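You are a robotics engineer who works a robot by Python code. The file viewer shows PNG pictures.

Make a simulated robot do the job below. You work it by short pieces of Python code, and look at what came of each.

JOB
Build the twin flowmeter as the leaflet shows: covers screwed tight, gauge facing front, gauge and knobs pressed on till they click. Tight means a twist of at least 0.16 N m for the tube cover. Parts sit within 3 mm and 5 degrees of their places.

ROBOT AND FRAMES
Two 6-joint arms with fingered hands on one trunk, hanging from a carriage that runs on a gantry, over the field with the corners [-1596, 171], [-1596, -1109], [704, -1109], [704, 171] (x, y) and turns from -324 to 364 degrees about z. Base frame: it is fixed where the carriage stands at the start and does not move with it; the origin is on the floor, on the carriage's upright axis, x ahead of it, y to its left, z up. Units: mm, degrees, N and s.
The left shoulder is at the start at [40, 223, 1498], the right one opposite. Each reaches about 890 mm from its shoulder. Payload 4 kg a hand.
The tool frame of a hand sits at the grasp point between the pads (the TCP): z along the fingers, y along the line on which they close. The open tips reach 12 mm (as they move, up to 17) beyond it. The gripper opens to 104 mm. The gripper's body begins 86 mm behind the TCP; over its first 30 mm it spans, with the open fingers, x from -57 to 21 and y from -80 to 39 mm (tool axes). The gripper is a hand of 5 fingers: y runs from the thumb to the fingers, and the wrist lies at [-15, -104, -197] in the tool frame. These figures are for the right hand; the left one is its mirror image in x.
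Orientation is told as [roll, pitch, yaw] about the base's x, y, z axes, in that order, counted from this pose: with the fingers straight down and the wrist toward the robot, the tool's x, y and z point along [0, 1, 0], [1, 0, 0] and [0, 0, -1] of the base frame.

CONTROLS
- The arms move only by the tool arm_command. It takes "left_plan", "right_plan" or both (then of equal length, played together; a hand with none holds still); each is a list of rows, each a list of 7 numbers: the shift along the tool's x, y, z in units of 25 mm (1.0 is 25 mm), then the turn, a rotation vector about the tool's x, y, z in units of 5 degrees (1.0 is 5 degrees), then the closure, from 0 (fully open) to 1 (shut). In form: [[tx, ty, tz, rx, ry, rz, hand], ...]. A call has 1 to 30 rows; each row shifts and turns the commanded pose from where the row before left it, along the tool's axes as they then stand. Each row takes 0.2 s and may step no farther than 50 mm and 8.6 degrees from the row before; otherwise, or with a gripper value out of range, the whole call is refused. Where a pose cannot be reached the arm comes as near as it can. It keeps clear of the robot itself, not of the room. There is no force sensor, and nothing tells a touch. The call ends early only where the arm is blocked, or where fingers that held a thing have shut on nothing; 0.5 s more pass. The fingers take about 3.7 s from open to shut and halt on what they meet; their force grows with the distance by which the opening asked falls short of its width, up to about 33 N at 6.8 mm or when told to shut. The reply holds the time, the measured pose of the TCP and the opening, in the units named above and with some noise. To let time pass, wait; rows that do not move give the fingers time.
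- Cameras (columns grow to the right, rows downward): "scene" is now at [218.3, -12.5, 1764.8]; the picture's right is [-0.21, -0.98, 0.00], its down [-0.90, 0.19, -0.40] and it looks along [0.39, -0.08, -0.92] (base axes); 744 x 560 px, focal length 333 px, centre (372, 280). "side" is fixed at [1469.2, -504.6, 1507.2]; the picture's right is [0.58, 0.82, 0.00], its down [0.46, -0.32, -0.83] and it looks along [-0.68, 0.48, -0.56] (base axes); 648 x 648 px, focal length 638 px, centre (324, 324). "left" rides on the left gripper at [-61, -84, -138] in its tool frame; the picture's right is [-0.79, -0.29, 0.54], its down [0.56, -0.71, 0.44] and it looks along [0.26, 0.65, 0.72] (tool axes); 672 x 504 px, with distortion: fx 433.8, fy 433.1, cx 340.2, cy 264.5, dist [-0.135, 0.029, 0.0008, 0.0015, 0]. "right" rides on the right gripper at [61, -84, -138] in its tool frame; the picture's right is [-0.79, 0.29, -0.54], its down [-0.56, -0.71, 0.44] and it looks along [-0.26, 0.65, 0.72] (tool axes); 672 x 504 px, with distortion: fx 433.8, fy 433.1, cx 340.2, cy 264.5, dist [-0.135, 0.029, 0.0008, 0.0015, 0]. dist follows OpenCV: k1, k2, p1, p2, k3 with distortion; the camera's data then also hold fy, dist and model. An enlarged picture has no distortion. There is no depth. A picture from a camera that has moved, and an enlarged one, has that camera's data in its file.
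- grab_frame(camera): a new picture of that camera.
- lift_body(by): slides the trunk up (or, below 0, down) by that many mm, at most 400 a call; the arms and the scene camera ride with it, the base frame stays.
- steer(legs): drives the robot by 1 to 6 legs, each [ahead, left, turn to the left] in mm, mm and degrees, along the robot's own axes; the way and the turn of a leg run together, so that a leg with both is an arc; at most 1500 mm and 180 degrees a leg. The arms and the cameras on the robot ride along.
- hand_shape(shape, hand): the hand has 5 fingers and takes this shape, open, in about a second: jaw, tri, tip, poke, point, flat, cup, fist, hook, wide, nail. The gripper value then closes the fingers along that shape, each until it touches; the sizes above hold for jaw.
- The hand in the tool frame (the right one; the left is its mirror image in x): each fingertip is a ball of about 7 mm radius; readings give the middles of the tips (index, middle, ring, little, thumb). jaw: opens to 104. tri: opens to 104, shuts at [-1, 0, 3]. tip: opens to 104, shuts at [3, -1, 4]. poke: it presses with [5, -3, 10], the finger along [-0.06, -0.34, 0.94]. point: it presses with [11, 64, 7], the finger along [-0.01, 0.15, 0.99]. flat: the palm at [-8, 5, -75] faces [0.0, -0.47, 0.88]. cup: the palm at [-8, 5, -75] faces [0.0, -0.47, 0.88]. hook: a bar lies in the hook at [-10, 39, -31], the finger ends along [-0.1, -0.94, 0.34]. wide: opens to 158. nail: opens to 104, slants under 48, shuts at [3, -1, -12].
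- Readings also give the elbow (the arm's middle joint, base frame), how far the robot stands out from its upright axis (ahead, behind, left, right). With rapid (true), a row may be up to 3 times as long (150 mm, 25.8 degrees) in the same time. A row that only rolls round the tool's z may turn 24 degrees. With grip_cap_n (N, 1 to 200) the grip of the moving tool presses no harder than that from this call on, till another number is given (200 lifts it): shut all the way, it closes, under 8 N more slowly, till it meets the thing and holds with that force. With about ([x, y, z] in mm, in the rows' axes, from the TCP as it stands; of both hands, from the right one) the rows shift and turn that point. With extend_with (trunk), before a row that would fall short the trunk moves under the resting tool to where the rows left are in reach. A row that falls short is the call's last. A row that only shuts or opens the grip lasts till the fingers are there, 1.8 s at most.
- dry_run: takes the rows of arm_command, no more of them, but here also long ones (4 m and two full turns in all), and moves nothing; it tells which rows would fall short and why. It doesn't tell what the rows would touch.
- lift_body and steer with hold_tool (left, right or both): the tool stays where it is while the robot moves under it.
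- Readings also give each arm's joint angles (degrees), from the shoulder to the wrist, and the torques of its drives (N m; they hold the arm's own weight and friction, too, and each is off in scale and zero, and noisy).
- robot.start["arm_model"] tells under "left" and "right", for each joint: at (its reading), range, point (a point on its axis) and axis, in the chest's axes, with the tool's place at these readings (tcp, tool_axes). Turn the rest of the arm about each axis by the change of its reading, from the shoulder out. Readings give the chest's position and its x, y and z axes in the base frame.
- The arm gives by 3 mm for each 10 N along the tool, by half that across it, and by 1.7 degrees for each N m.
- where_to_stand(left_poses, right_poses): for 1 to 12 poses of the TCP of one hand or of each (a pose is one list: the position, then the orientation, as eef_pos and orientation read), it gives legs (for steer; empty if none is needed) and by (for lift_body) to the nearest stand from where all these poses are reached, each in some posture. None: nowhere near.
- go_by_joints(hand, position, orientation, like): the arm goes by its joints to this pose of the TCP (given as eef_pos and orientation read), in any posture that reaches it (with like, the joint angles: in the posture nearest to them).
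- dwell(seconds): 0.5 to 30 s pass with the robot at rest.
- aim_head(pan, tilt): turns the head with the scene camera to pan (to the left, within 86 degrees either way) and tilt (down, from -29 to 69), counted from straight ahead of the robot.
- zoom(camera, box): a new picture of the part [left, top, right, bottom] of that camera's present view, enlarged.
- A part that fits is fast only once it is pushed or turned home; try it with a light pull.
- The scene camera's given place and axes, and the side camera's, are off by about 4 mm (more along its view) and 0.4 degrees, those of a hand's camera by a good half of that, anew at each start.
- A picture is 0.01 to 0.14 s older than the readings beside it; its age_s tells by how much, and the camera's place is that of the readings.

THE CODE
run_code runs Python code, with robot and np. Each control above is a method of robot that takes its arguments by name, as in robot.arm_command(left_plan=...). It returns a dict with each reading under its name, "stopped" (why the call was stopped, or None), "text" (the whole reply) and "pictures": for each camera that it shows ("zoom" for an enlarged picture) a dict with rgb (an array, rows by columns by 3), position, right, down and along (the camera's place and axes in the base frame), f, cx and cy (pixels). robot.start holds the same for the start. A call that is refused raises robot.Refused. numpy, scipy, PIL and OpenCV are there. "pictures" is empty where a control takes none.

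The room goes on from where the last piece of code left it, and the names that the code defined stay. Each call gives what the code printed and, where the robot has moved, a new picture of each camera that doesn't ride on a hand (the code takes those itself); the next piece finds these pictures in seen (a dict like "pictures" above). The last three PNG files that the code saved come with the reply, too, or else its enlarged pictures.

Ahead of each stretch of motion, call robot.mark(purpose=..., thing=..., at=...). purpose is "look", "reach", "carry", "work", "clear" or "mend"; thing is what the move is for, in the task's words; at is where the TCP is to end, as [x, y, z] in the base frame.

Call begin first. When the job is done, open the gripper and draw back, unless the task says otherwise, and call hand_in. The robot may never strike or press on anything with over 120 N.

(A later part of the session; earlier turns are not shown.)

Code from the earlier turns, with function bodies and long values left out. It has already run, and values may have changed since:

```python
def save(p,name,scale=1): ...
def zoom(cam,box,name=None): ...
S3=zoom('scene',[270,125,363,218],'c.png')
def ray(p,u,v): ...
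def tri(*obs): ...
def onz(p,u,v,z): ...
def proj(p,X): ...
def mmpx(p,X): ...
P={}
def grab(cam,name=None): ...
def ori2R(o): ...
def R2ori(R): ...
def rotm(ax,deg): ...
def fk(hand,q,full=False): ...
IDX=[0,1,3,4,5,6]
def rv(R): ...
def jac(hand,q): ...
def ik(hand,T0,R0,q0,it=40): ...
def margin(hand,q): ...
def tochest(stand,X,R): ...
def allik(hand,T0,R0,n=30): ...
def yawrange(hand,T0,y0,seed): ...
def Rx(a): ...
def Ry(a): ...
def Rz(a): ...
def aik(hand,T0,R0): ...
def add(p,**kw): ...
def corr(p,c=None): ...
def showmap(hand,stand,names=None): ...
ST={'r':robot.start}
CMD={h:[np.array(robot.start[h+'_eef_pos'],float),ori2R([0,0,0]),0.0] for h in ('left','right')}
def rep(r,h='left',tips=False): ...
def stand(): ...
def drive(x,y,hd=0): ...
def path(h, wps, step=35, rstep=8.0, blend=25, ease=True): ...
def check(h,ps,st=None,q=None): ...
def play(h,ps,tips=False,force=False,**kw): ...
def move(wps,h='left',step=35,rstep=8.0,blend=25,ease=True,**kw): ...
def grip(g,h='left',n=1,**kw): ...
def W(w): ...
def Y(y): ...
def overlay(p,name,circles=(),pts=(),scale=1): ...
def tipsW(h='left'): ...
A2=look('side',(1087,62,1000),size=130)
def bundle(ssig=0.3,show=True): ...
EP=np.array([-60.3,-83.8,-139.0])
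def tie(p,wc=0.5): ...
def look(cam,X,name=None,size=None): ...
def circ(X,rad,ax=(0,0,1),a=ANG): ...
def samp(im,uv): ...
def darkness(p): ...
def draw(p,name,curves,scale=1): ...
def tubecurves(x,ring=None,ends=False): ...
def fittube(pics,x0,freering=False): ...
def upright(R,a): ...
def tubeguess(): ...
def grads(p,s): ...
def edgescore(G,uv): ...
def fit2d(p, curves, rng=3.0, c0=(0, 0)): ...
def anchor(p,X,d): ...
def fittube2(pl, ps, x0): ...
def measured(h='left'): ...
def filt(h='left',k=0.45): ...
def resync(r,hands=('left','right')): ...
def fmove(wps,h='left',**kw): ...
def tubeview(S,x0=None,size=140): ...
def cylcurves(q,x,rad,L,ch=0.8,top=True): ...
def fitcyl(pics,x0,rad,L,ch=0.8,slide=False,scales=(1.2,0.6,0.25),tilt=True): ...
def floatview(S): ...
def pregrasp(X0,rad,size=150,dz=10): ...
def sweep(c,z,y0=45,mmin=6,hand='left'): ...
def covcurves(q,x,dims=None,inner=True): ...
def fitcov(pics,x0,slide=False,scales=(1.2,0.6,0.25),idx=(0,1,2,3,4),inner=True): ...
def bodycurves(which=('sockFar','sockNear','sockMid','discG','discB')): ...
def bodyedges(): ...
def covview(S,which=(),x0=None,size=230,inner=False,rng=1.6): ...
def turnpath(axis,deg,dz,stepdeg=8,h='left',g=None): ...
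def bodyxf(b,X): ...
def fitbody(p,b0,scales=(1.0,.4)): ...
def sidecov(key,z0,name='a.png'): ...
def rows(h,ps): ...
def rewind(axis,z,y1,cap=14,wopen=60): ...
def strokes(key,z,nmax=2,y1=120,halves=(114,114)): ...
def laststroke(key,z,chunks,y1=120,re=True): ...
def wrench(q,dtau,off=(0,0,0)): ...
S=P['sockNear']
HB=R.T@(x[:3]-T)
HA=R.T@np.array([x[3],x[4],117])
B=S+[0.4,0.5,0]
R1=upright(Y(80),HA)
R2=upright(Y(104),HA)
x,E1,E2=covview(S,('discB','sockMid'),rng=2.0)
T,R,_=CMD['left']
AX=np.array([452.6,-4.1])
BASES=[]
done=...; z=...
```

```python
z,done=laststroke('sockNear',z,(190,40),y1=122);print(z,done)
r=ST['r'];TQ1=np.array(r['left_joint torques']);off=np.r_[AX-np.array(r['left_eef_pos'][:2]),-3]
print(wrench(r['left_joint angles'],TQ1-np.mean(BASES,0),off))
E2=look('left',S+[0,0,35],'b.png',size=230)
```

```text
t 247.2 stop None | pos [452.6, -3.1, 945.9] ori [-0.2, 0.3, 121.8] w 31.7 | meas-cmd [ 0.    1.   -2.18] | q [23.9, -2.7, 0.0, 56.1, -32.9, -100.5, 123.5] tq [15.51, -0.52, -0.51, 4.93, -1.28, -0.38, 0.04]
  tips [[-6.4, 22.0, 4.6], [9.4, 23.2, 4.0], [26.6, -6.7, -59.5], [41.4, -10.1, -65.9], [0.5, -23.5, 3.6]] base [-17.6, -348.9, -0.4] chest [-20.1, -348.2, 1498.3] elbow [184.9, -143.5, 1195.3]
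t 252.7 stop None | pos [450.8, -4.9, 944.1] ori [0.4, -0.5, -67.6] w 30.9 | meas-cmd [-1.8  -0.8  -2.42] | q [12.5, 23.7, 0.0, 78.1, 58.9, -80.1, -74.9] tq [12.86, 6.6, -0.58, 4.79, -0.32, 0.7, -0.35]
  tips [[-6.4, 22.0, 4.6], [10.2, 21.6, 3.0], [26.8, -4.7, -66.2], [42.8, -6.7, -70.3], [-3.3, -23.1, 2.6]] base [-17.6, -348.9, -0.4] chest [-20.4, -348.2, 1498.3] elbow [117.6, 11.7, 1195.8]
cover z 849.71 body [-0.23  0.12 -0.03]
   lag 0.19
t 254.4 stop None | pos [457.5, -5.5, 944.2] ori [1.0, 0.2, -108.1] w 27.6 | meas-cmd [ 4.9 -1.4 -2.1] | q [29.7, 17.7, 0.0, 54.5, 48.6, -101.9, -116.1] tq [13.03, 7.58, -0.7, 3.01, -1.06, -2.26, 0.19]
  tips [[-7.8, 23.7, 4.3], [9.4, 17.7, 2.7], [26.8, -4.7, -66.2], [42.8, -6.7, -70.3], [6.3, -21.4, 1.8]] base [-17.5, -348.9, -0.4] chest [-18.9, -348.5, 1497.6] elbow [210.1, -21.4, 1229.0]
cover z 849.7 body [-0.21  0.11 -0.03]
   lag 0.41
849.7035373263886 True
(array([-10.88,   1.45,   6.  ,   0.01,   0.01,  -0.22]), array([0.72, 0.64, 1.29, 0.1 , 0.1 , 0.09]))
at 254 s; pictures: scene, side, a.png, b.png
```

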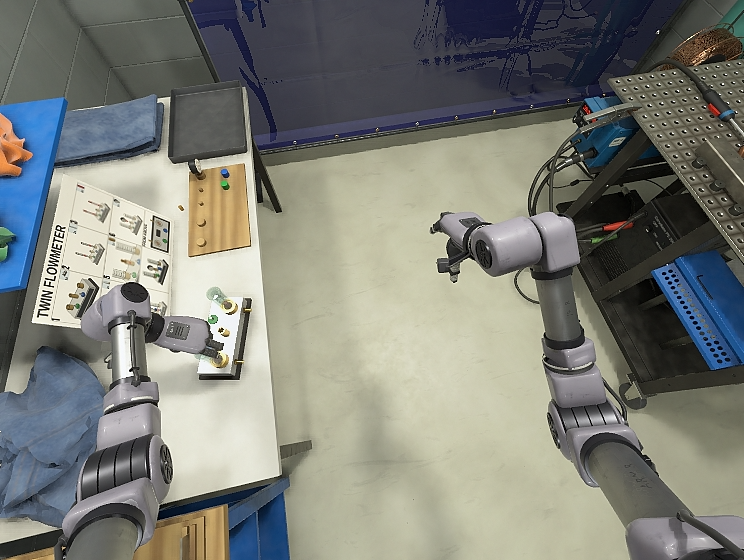

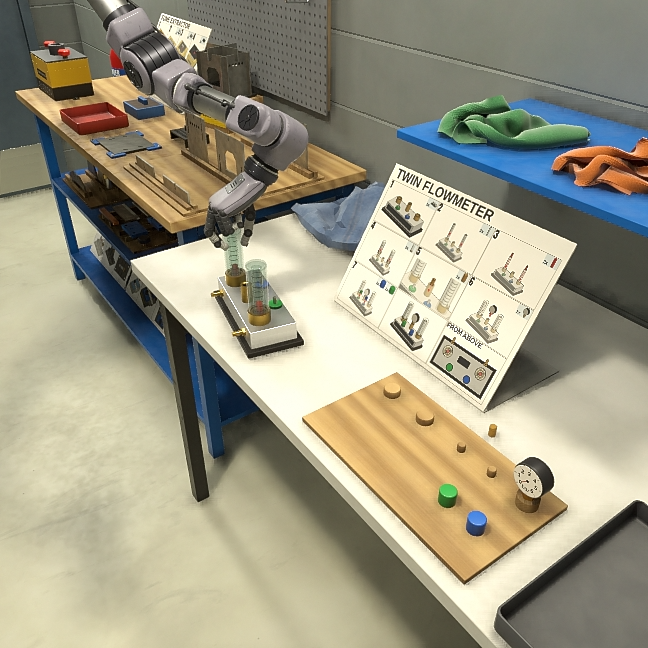

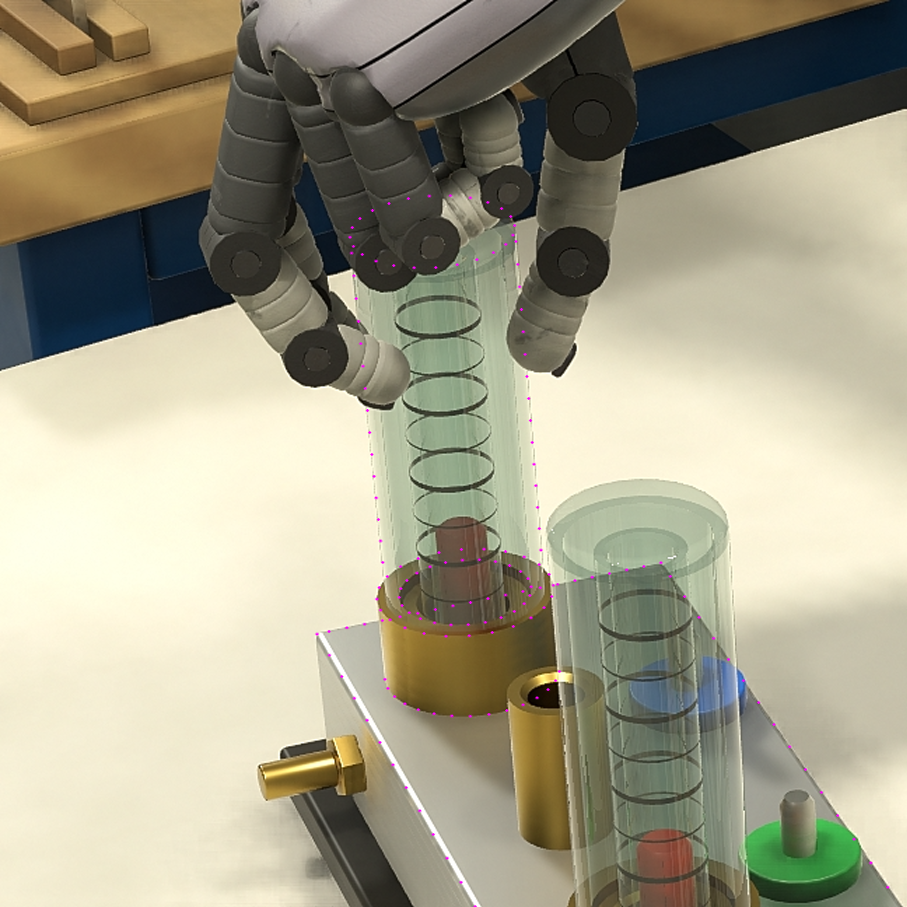

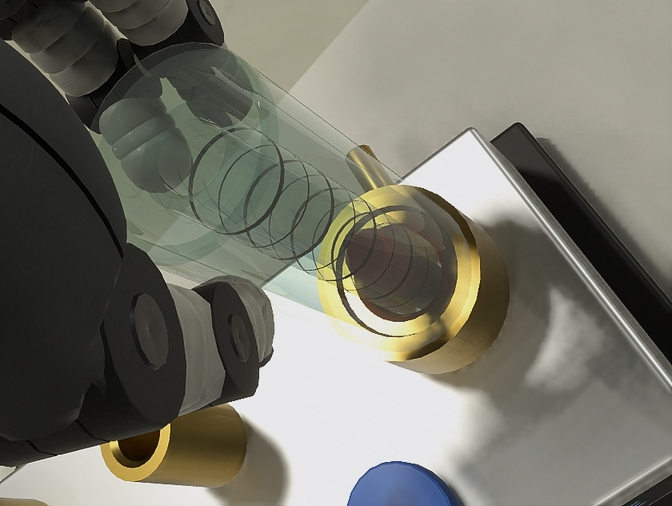

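```python
r=grip(W(60));print(wrench(r['left_joint angles'],TQ1-np.array(r['left_joint torques']),off))
FREE=[([2.1,11.5,0,96.6,-16,-73.6,49.6],[9.26,4.21,0,5.76,-1.38,.52,0]),([2.5,8.7,0,76.6,-21.9,-55.1,56.6],[9.01,4.82,0,6.06,-1.24,.39,.1]),
([7.4,-1.2,0,88,-36.9,-85.4,74.8],[10.43,.67,0,5.6,-1.47,.16,.03]),([9.7,-.6,0,66.1,-39,-73.1,90.8],[10.65,1.13,0,5.77,-1.36,-.14,.05]),
([27.9,18.4,0,58.3,49.6,-103.9,-113.7],[15.58,5.53,0,5.04,-.18,-.42,.11]),([-3.6,15.1,0,106,6,-65.8,15.7],[7.9,5,0,6.15,-1.0,.61,.05]),
([3.8,-4.8,0,59.6,-45.4,-44.2,72.4],[8.97,-.31,0,5.52,-1.1,.22,.02]),([.8,-7.9,0,98,-34.2,-72.1,46.2],[9.2,-1.3,0,5.8,-1.28,.41,.03]),
([10.2,-3.7,0,51.9,-45.3,-42.9,74.1],[10.43,-.49,0,5.48,-.97,.03,0]),(r['left_joint angles'],r['left_joint torques'])]
def gravreg(q):
    T,Rt,pts,axs=fk('left',q,True);up=np.array([0,0,1.]);A=[]
    for i in IDX:
        row=[axs[i]@np.cross((c-pts[i])/1000,up)*(i<=last) for c,last in ((pts[3],1),(pts[4],3),(pts[5],4))]+[axs[i]@np.cross(Rt[:,k],up) for k in range(3)]
        A.append(row+[1.0*(i==j) for j in IDX])
    return np.array(A)
sg=np.array([.5,.4,.3,.1,.1,.05])
A=np.vstack([gravreg(q)/sg[:,None] for q,_ in FREE]);b=np.concatenate([np.array(t)[IDX]/sg for _,t in FREE]);GP=np.linalg.lstsq(A,b,rcond=None)[0]
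print(GP,((A@GP-b).reshape(-1,6)*sg).std(0))
def ext(q,t,off=(0,0,0)):
    d=np.array(t,float);d[IDX]-=gravreg(q)@GP;return wrench(q,d,off)[0]
for n,q,t,o in [('near free',[29.1,18.3,0,56.6,49.6,-103.8,-114.3],BASES[0],(0,0,-3)),('near free',[29,18.1,0,56.3,49.4,-103.6,-115],BASES[1],(1,0,-3)),('near free',[29,18.1,0,55.9,49.4,-102.8,-115],BASES[2],(0,0,-3)),
('near -68',[12.5,23.7,0,78.1,58.9,-80.1,-74.9],[12.86,6.6,0,4.79,-.32,.7,-.35],(1,.5,-3)),('near end',[29.7,17.7,0,54.5,48.6,-101.9,-116.1],TQ1,off),
('far free',[1,22.5,0,92.2,45,-63.1,-39.6],[7.62,7.33,0,5.04,-.16,-.55,.09],(0,0,-3)),('far -72',[13.3,23.8,0,77.8,59.2,-83.2,-77.9],[10.95,8.08,0,4.66,-.21,-1.04,-.08],(-2,-.5,-3)),('far end',[28,18.4,0,58.1,49.9,-103.2,-113.6],[13.18,8.6,0,3.71,-1.07,-2.39,.11],(-4,1.5,-3))]:
    print(n,ext(q,t,o))
z,p=sidecov('sockNear',849.7)
```

```text
t 256.1 stop None | pos [453.7, -4.1, 944.4] ori [0.5, 0.2, -108.4] w 60.7 | meas-cmd [ 1.1  0.  -1.9] | q [29.6, 17.8, 0.0, 54.7, 48.4, -102.4, -115.9] tq [16.01, 5.39, -0.72, 4.7, -0.16, -0.4, 0.07]
  tips [[-8.7, 37.3, 4.3], [9.8, 36.6, 4.6], [26.1, -6.1, -55.6], [42.1, -9.5, -61.8], [0.1, -37.0, 3.1]] base [-17.6, -348.9, -0.4] chest [-19.8, -348.6, 1499.6] elbow [210.1, -20.8, 1228.0]
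(array([-7.53,  2.5 ,  2.15,  0.  ,  0.  , -0.25]), array([0.72, 0.64, 1.29, 0.1 , 0.1 , 0.09]))
[29.48  6.04 15.53 -0.03  0.73 -3.1   1.13 -0.22  0.15  0.04 -0.07  0.03] [0.35 0.33 0.15 0.04 0.06 0.03]
near free [ 1.5   1.7  -2.41  0.01  0.   -0.05]
near free [ 6.52  0.77 -6.67  0.01  0.01 -0.08]
near free [ 2.44  0.3  -2.43 -0.01 -0.   -0.  ]
near -68 [ 4.21  0.24 -4.6   0.01  0.01 -0.32]
near end [-7.28  2.5   2.02  0.01  0.01 -0.26]
far free [-4.97 -0.6   1.49 -0.02  0.01 -0.08]
far -72 [-4.01  0.81  1.52  0.    0.01 -0.33]
far end [-7.36  3.19  3.99 -0.    0.   -0.36]
cover z 849.68 body [-0.23  0.11 -0.03]
at 256 s; pictures: scene, side, a.png
```

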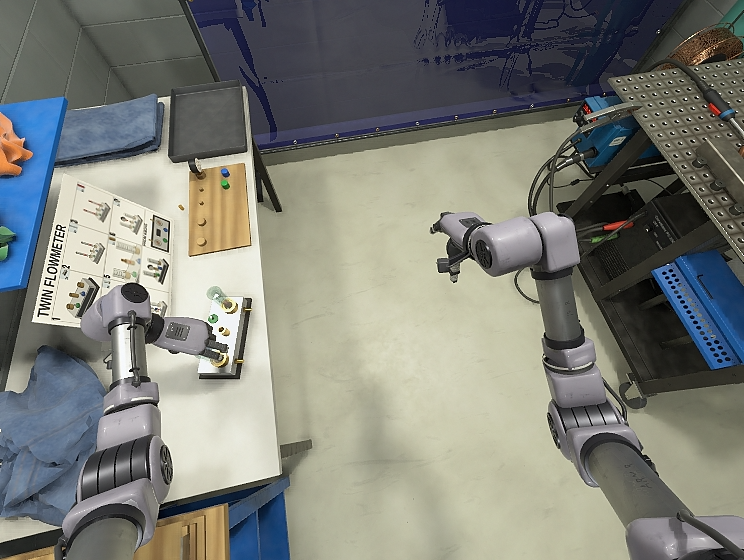

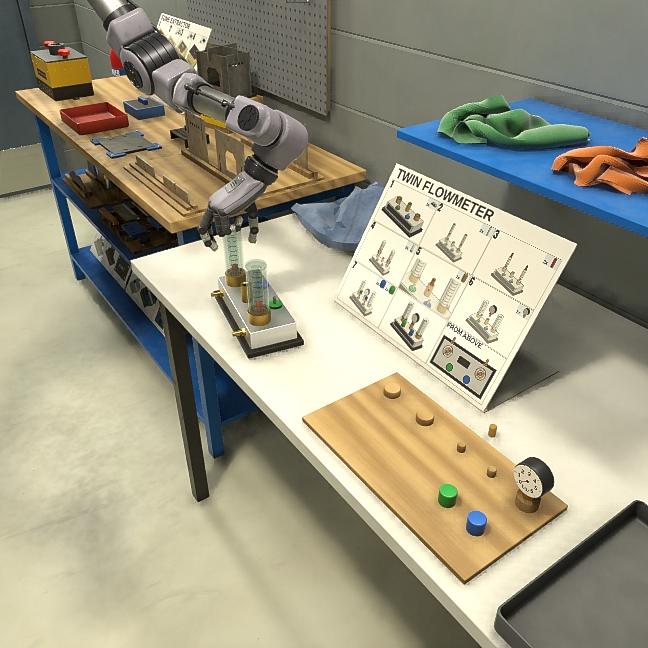

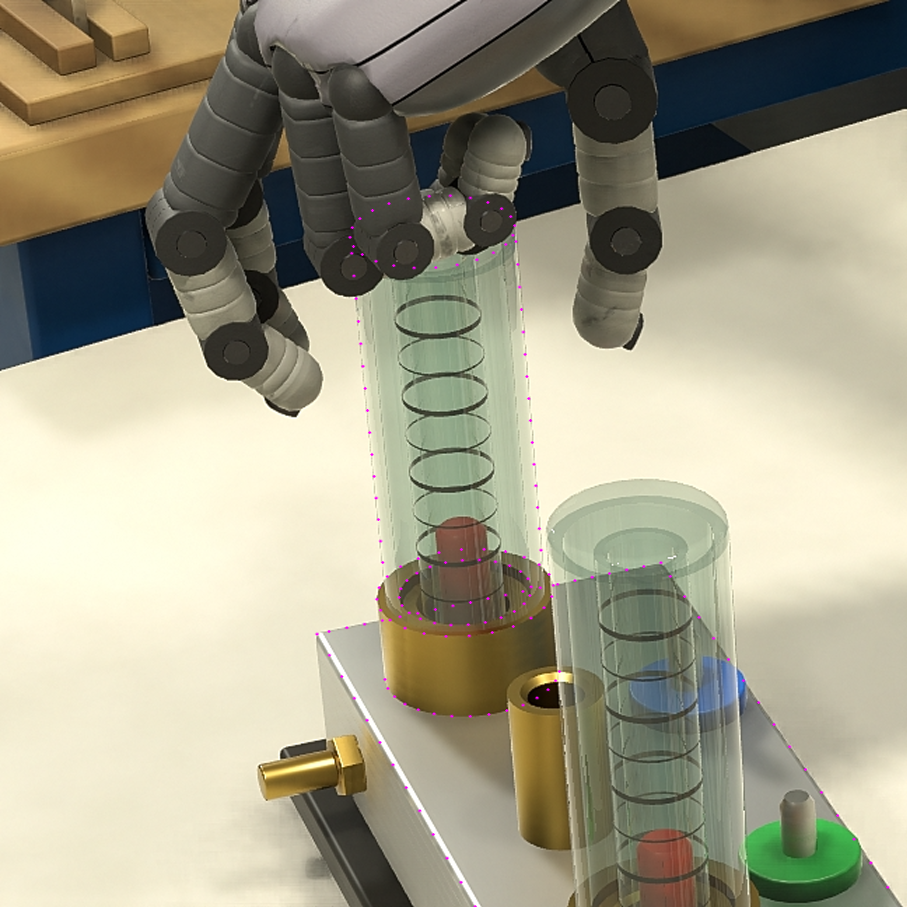

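```python
print('leaflet corner',onz(corr(A2),178,545,799.7))
p1=look('side',P['snub'],'c.png');x,s=fitcyl([p1,S3],np.r_[P['snub'][:2],799.7,0,0],5.8,19,tilt=False);print(x,s)
robot.mark(purpose='clear',thing='second tube cover',at=[425,25,1010])
filt(k=0.7);T=CMD['left'][0]
r=fmove([(T+[0,0,48],Y(-60),None),([425,25,1010],Y(10),None)],step=20,blend=10)
robot.mark(purpose='reach',thing='brass insert',at=[1023,134,818])
r=drive(stand()[0]+600,-270)
r=rep(robot.hand_shape(shape='tip',hand='left'),tips=True);CMD['left'][2]=0.0;filt()
R=Y(36);T=np.r_[P['snub'][:2]+[0.9,0.8],818.5]-R@[-3.3,-1.0,0]
r=fmove([(T+[0,0,50],R,W(30)),(T,R,W(30))],step=20,tips=True,grip_cap_n=8)
it=pregrasp(P['snub'],4.9,size=130,dz=5)
```

```text
leaflet corner [981.45 158.44 799.7 ]
[1023.61  131.21  799.89    0.      0.      0.  ] 44.83165299269997
t 259.8 stop None | pos [424.7, 24.7, 1011.0] ori [-0.2, 0.0, 10.2] w 60.9 | meas-cmd [-0.3 -0.3  1. ] | q [-8.1, 18.6, 0.0, 108.9, 7.9, -64.2, 18.2] tq [7.45, 5.52, -0.62, 5.85, -1.11, 0.68, 0.07]
t 263.2 stop None | pos [1016.4, 105.8, 1010.4] ori [0.0, -0.1, 10.3] w 60.9 | meas-cmd [ 0.39 -0.42  0.36] | q [-8.1, 18.6, 0.0, 108.9, 7.9, -64.2, 18.0] tq [6.33, 5.73, -0.47, 6.2, -1.08, 0.75, 0.08]
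  tips [[-8.7, 37.3, 4.3], [9.8, 36.6, 4.6], [26.1, -6.1, -55.6], [41.7, -10.1, -61.9], [0.1, -37.0, 3.1]] base [570.8, -268.9, -0.2] chest [572.9, -268.4, 1499.6] elbow [595.8, 66.7, 1170.6]
t 264.1 stop None | pos [1017.0, 106.3, 1009.5] ori [0.0, -0.1, 10.3] w 100.8 | meas-cmd [ 0.99  0.08 -0.54] | q [-8.2, 18.6, 0.0, 108.9, 7.9, -64.2, 18.0] tq [6.66, 5.64, -0.37, 5.74, -1.05, 0.6, 0.04]
  tips [[-10.0, 54.5, 4.5], [9.8, -3.7, -41.8], [26.1, -6.1, -55.6], [41.7, -10.1, -61.9], [-0.4, -58.6, 2.3]] base [571.2, -268.9, -0.2] chest [572.7, -267.9, 1499.0] elbow [595.8, 66.7, 1170.6]
t 267.5 stop None | pos [1021.8, 133.7, 818.6] ori [-0.3, -0.1, 35.7] w 29.0 | meas-cmd [-1.28 -0.79  0.1 ] | q [2.8, 8.5, 0.0, 58.1, -24.3, -32.9, 55.1] tq [8.46, 4.68, -0.41, 5.29, -0.92, 0.37, 0.05]
  tips [[-7.0, 21.9, 4.2], [9.8, -3.5, -47.6], [26.1, -6.1, -55.6], [41.7, -10.1, -61.9], [0.1, -23.4, 3.6]] base [571.2, -268.9, -0.2] chest [572.7, -267.8, 1499.0] elbow [659.6, 4.3, 1161.4]
[1025.57  132.31  818.36] in tool [-3.15  1.77  0.32]
at 268 s; pictures: scene, side, c.png, a.png, b.png
```

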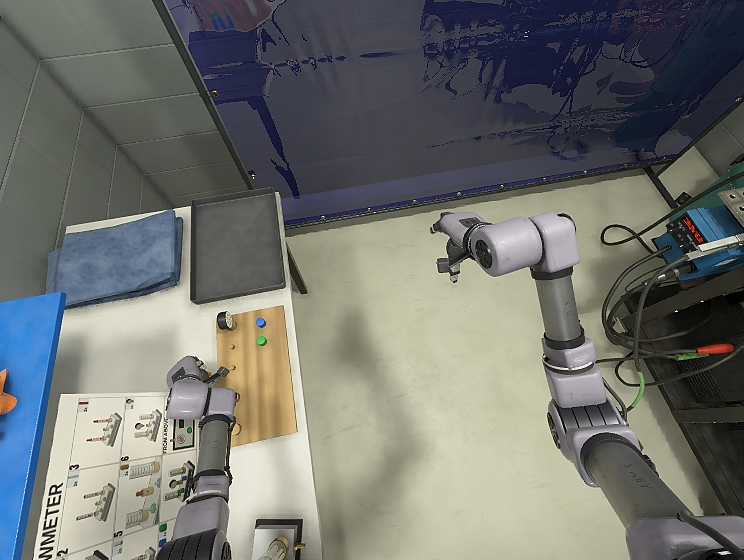

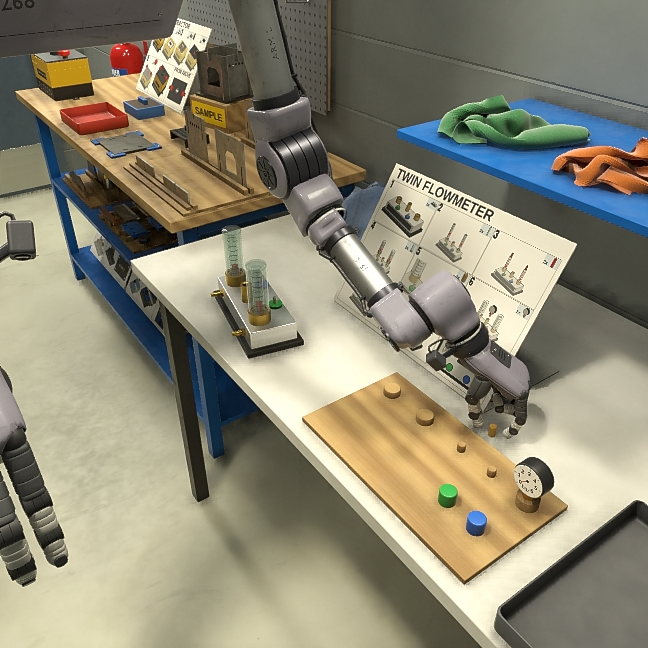

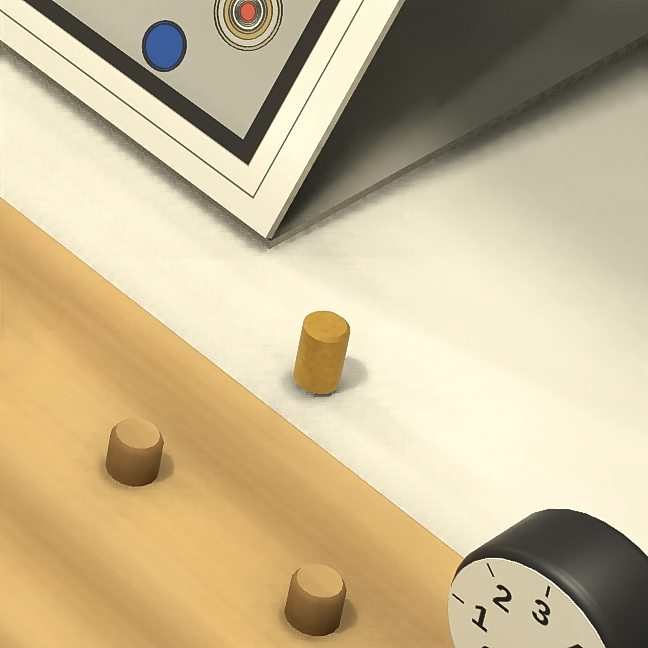

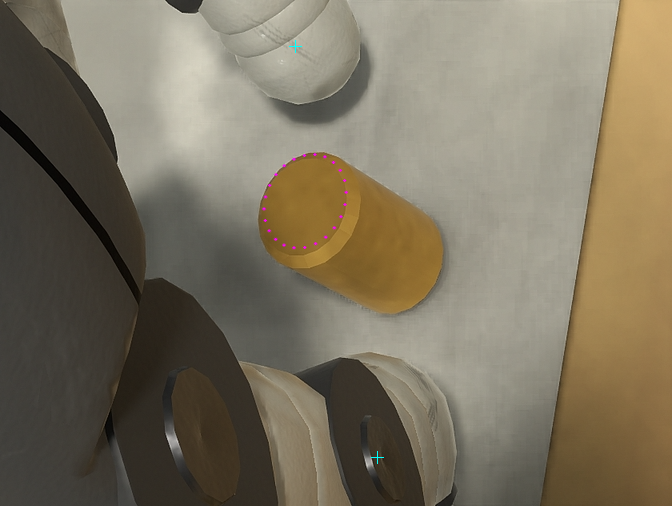

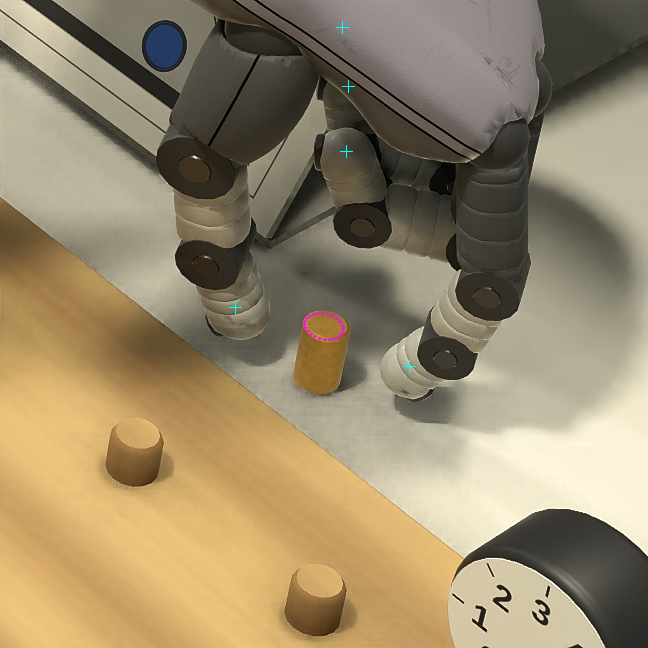

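```python
T,R,g=CMD['left'];T=T+R@[0.1,2.8,2.6]
r=play('left',[(T,R,W(25)),(T,R,1.0)],tips=True,grip_cap_n=8)
SL=19.3
C2=look('side',CMD['left'][0]-[0,0,8]);C3=look('left',CMD['left'][0]-[0,0,8],size=130)
T,R=C3['est'];x,s=fitcyl([C3,C2],np.r_[T+R@[-3.2,-1.3,16.3],0,0],6,SL,ch=.7,slide=True);print(x,s)
HB=R.T@(x[:3]-T);HA=R.T@np.array([x[3],x[4],SL]);print('bottom in tool',HB,HA)
draw(C2,'a.png',cylcurves(corr(C2),x+np.r_[corr(C2)['right']*x[5],0,0,0],6,SL));draw(C3,'b.png',cylcurves(corr(C3),x,6,SL))
```

```text
t 269.6 stop None | pos [1022.9, 137.8, 816.4] ori [-0.3, -0.1, 35.7] w 7.3 | meas-cmd [-2.1   2.11  0.27] | q [3.4, 8.7, 0.0, 56.8, -24.3, -32.2, 55.3] tq [9.12, 4.37, -0.61, 4.82, -0.95, 0.36, 0.05]
  tips [[-5.5, 9.3, 3.9], [9.3, -4.3, -52.5], [25.6, -6.4, -60.5], [43.2, -8.9, -66.6], [1.0, -10.9, 1.7]] base [571.2, -268.9, -0.2] chest [572.7, -267.9, 1499.0] elbow [664.5, 8.3, 1161.3]
[1024.54  134.51  798.5     1.     -0.98   -1.27] 28.614283141670292
bottom in tool [-3.54 -0.62 17.92] [ -1.48   0.27 -19.29]
at 270 s; pictures: scene, side, a.png, b.png
```

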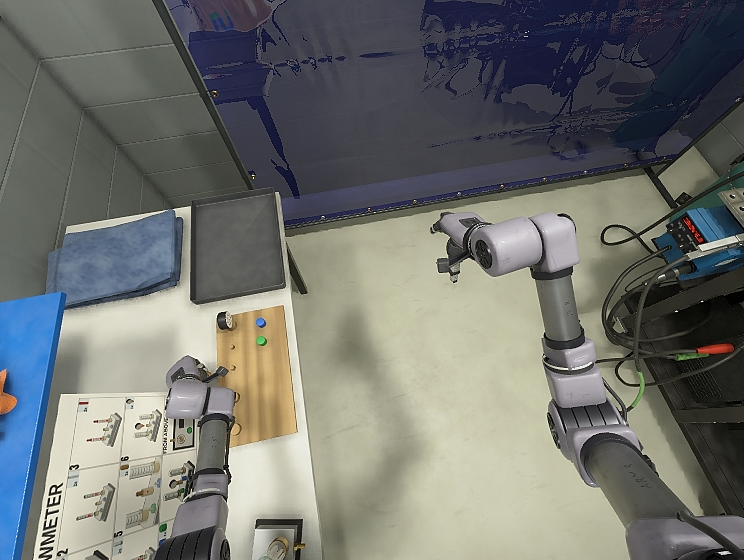

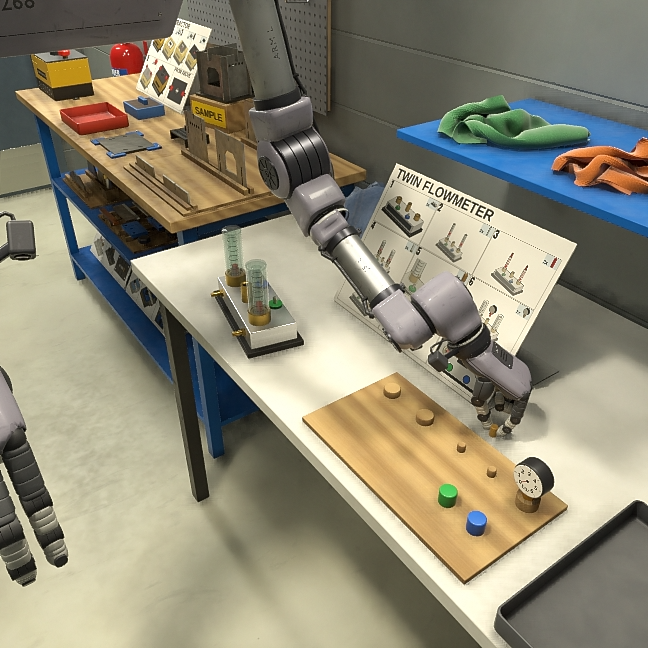

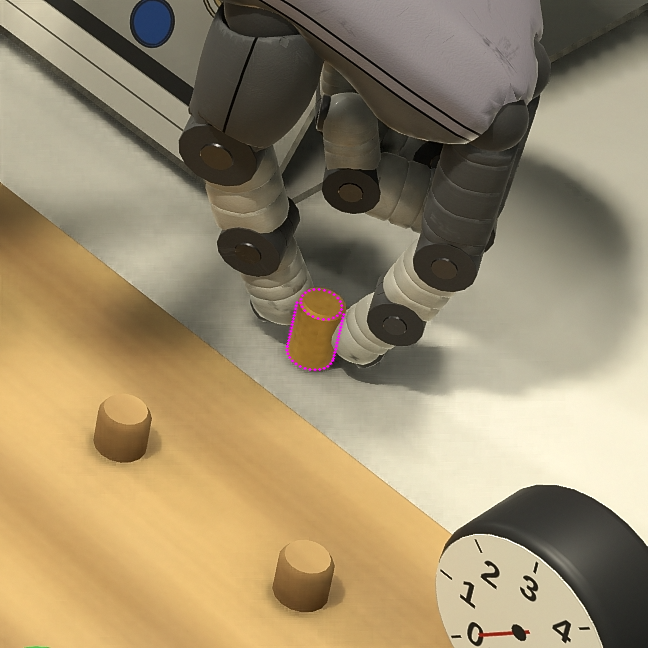

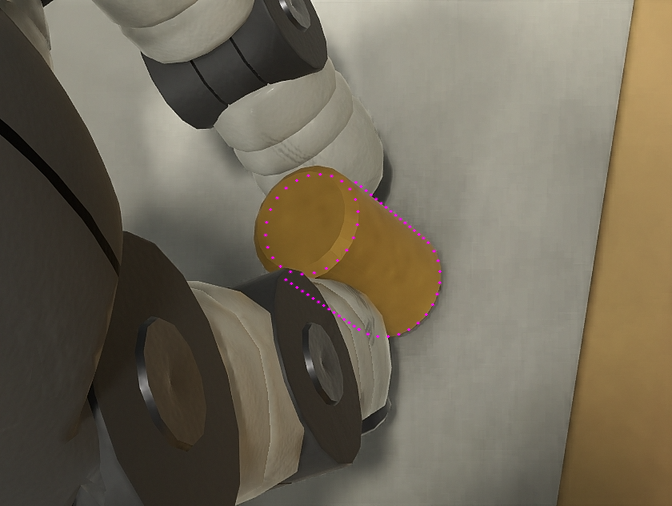

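```python
robot.mark(purpose='carry',thing='brass insert',at=[524,-17,897])
T=CMD['left'][0]
r=fmove([(T+[0,0,35],None,None),([1035,62,1008],Y(42),None)],step=20,tips=True)
SL=20.0
def inhand(rad,L,ch,g,size=130):
    global HB,HA
    C2=look('side',CMD['left'][0]-[0,0,8]);C3=look('left',CMD['left'][0]-[0,0,8],size=size)
    T,R=C3['est'];x,s=fitcyl([C3,C2],np.r_[T+R@g,0,0],rad,L,ch=ch,slide=True,scales=(1.0,.4,.15));print(x,s)
    HB=R.T@(x[:3]-T);HA=R.T@np.array([x[3],x[4],L]);print('bottom in tool',HB,HA)
    draw(C2,'a.png',cylcurves(corr(C2),x+np.r_[corr(C2)['right']*x[5],0,0,0],rad,L,ch),1.4);draw(C3,'b.png',cylcurves(corr(C3),x,rad,L,ch),1.4)
    return C2,C3,x
assert r['left_gripper_width']>3.5
r=drive(stand()[0]-508,stand()[1]-82)
C2,C3,x=inhand(6,SL,.75,[-3.4,-.8,17])
```

```text
t 272.5 stop None | pos [1033.5, 63.1, 1006.6] ori [0.1, -0.1, 42.3] w 9.1 | meas-cmd [-1.5  1.1 -1.4] | q [-0.4, -1.3, 0.0, 100.1, -26.5, -72.2, 44.0] tq [9.31, 0.64, -0.78, 6.18, -1.2, 0.34, 0.01]
  tips [[-5.5, 9.3, 3.9], [10.2, -4.2, -55.7], [26.9, -5.4, -61.7], [42.7, -8.0, -67.7], [-0.1, -12.6, 2.4]] base [571.2, -268.9, -0.2] chest [572.7, -267.8, 1499.0] elbow [641.1, -52.9, 1155.9]
t 275.6 stop None | pos [527.2, -19.2, 1005.3] ori [0.1, -0.1, 42.9] w 9.1 | meas-cmd [ 0.01 -0.17 -1.32] | q [-0.4, -1.3, 0.0, 100.2, -26.5, -72.3, 43.9] tq [8.73, 0.87, -0.63, 6.06, -1.24, 0.46, 0.06]
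  tips [[-5.5, 9.3, 3.9], [10.2, -4.2, -55.7], [26.9, -5.4, -61.7], [42.7, -8.0, -67.7], [-0.1, -12.6, 2.4]] base [73.4, -355.3, 0.6] chest [71.2, -355.0, 1498.8] elbow [136.2, -138.2, 1153.3]
[530.02 -23.96 989.71   0.26  -0.01  -0.41] 41.692338406809625
bottom in tool [-5.49 -1.24 16.24] [ -0.17   0.2  -20.  ]
at 276 s; pictures: scene, side, a.png, b.png
```

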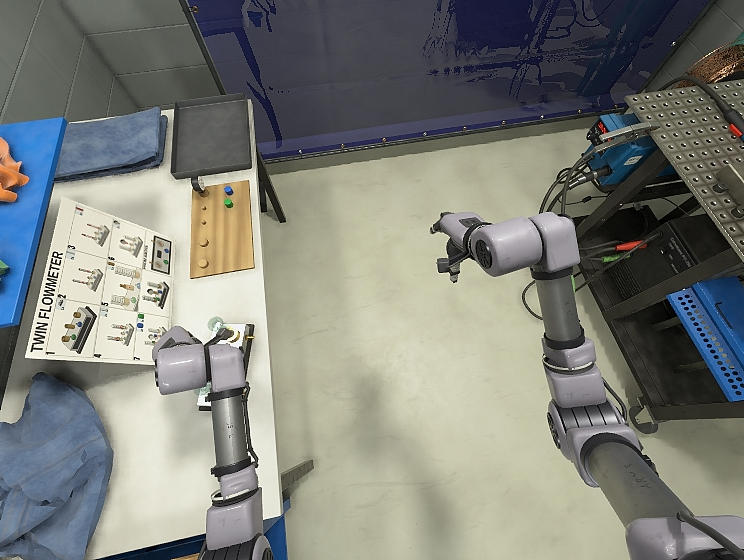

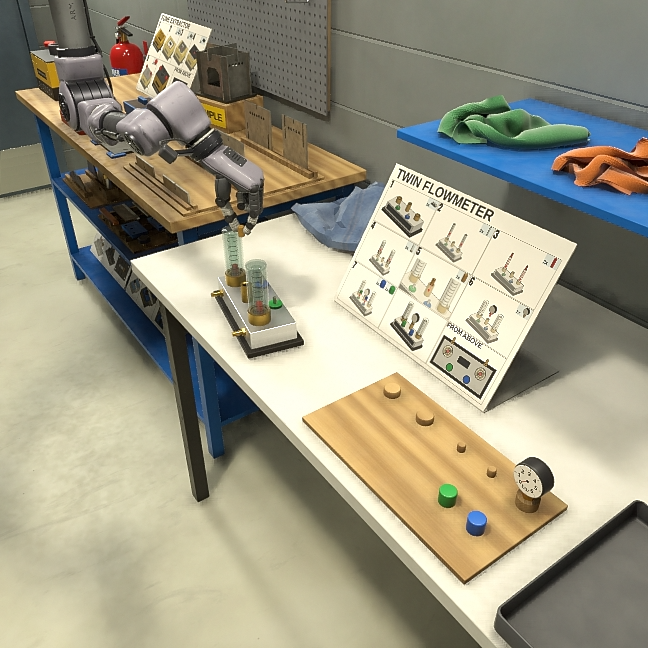

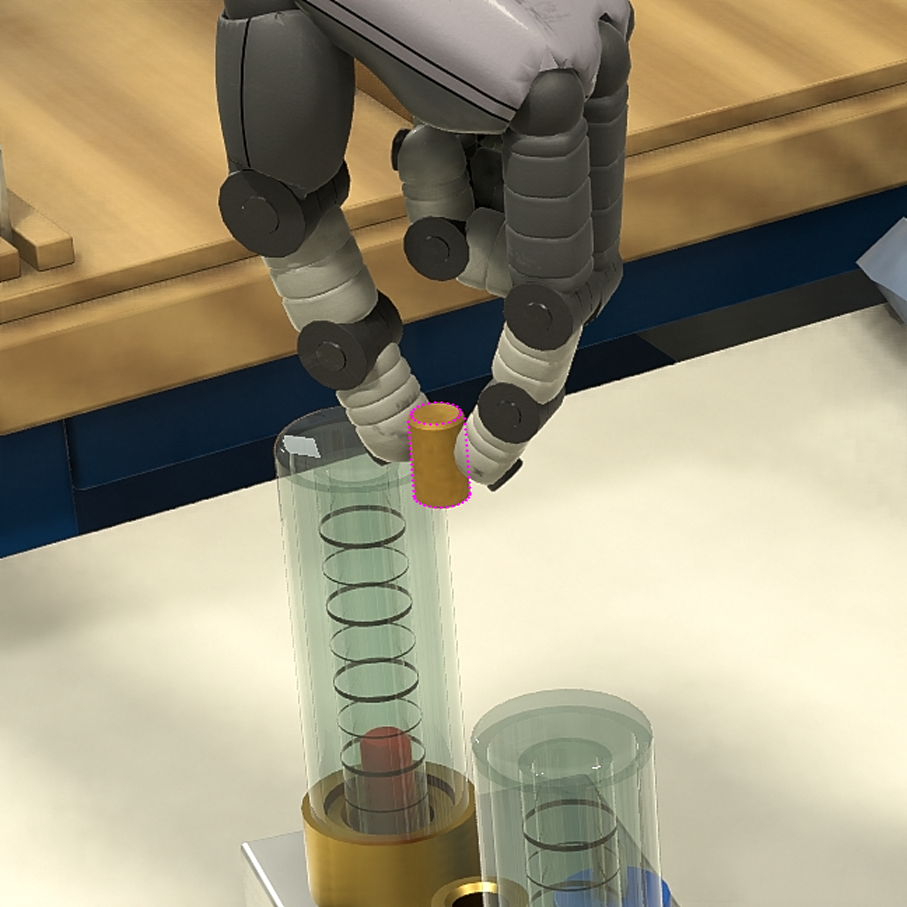

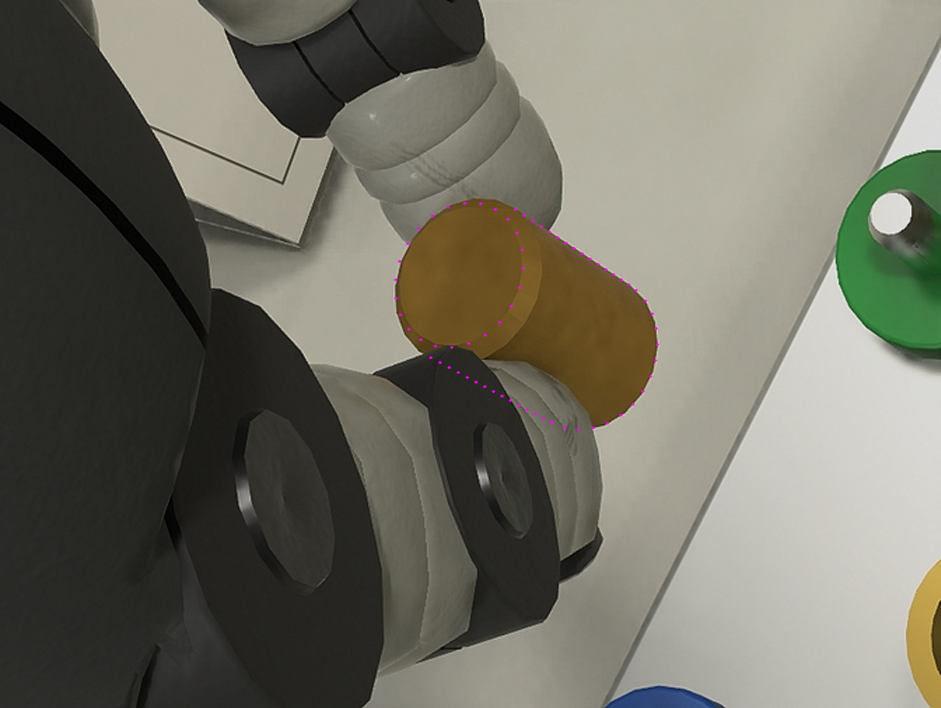

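```python
S=P['sockMid'];R=upright(Y(42),HA);T=S+[0.4,1.2,5.5]-R@HB
r=fmove([(T+[0,0,70],R,None),(T,R,None)],step=16,tips=True)
def pegview(S,curves,rad,L,ch,size=150,rng=3):
    E1=look('side',S+[0,0,25]);E2=look('left',S+[0,0,5],size=size);p0=E2['position'].copy()
    E2['position']=E2['position']-[0.4,1.2,0];anchor(E2,S,fit2d(E2,curves,rng));print('anchor',E2['position']-p0)
    T,R=E2['est'];T=E2['position']-R@EP;g=np.r_[T+R@HB,(R@HA)[:2]];print('by hand pose',g[:3]-S)
    x,s=fitcyl([E2,E1],g,rad,L,ch=ch,scales=(0.8,0.3,.15));print('part',x,s,'off',x[:3]-S,'in tool',R.T@(x[:3]-T))
    for p,n in ((E1,'a.png'),(E2,'b.png')): draw(p,n,curves+cylcurves(corr(p),x,rad,L,ch),scale=1.4)
    return x,E1,E2
MID=[circ(S,11),circ(P['discG'],14)]
x,E1,E2=pegview(S,MID,6,SL,.75)
```

```text
t 277.7 stop None | pos [523.2, -13.8, 905.9] ori [-0.7, -0.5, 41.8] w 9.1 | meas-cmd [ 0.76  0.42 -0.65] | q [-1.6, 0.3, 0.0, 81.9, -29.0, -53.7, 53.5] tq [7.92, 1.56, -0.87, 5.55, -1.17, 0.48, 0.09]
  tips [[-5.5, 9.3, 3.9], [10.2, -4.2, -55.7], [26.9, -5.4, -61.7], [42.7, -8.0, -67.7], [-0.1, -12.6, 2.4]] base [72.9, -355.4, 0.6] chest [70.9, -355.1, 1498.8] elbow [128.3, -129.2, 1154.9]
anchor [-1.   -1.03  0.  ]
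by hand pose [-0.15  0.34  4.92]
part [524.87 -19.87 889.4    0.08   0.14   0.  ] 30.87345767929321 off [-0.13  0.45  4.57] in tool [-5.42 -1.16 16.6 ]
at 278 s; pictures: scene, side, a.png, b.png
```

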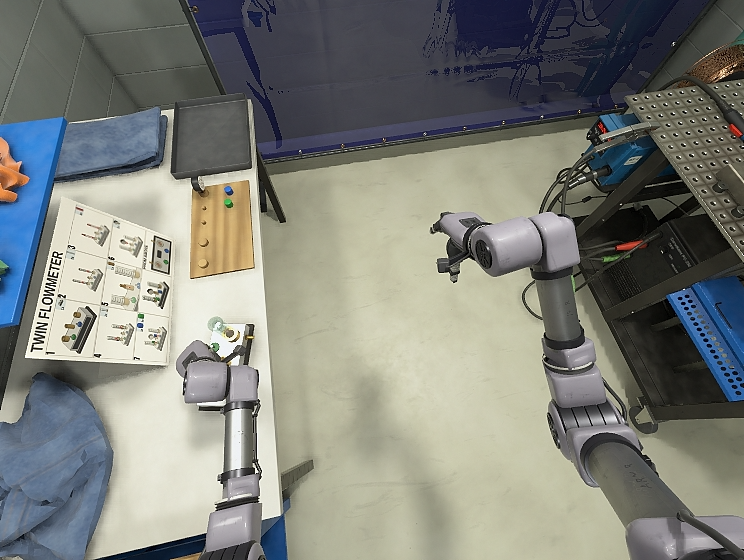

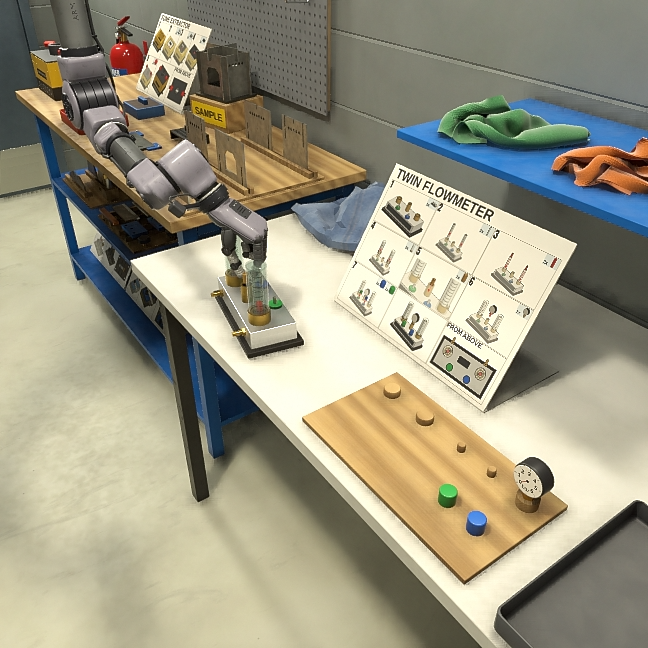

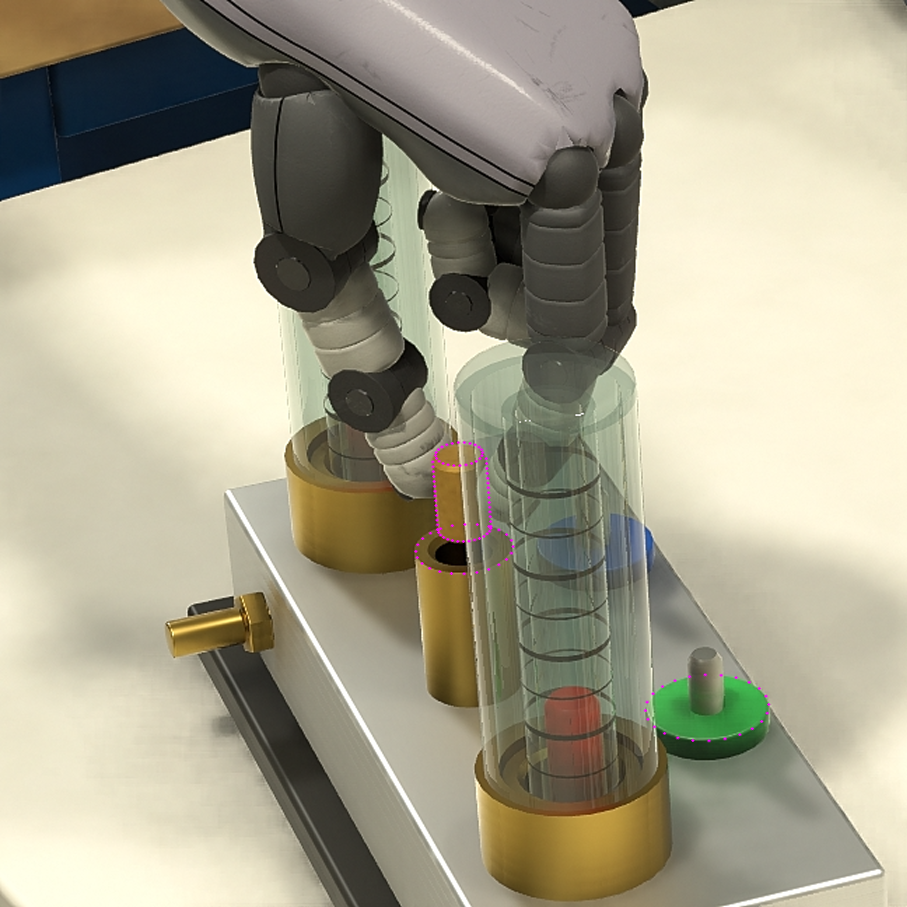

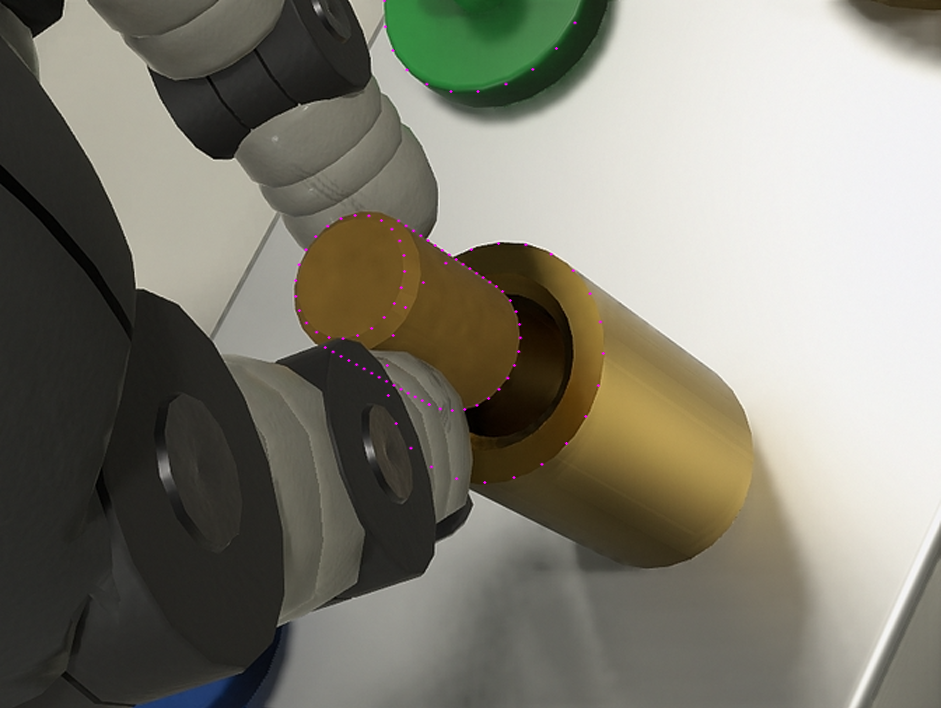

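```python
T=CMD['left'][0]+[0.1,-0.45,0]
r=move([(T-[0,0,1.5],None,None),(T-[0,0,10.2],None,None)],step=2.5,blend=1,tips=True)
x,E1,E2=pegview(S,MID,6,SL,.75)
```

```text
t 279.0 stop None | pos [522.2, -14.4, 896.5] ori [-0.6, -0.5, 42.0] w 9.5 | meas-cmd [-0.47  0.26  0.69] | q [-1.5, 0.3, 0.0, 79.8, -29.8, -52.0, 54.8] tq [7.3, 1.43, -0.65, 4.99, -1.09, 0.35, 0.09]
  tips [[-5.5, 9.3, 3.9], [10.2, -4.2, -55.7], [26.9, -5.4, -61.7], [42.7, -8.0, -67.7], [-0.1, -12.6, 2.4]] base [72.9, -355.4, 0.6] chest [70.9, -355.0, 1498.8] elbow [127.7, -129.7, 1154.4]
anchor [-1.45 -0.81  0.  ]
by hand pose [-1.04  0.06 -4.88]
part [524.36 -20.33 880.9   -0.27  -0.32   0.  ] 27.221275378594182 off [-0.63 -0.01 -3.94] in tool [-5.82 -0.97 15.3 ]
at 279 s; pictures: scene, side, a.png, b.png
```

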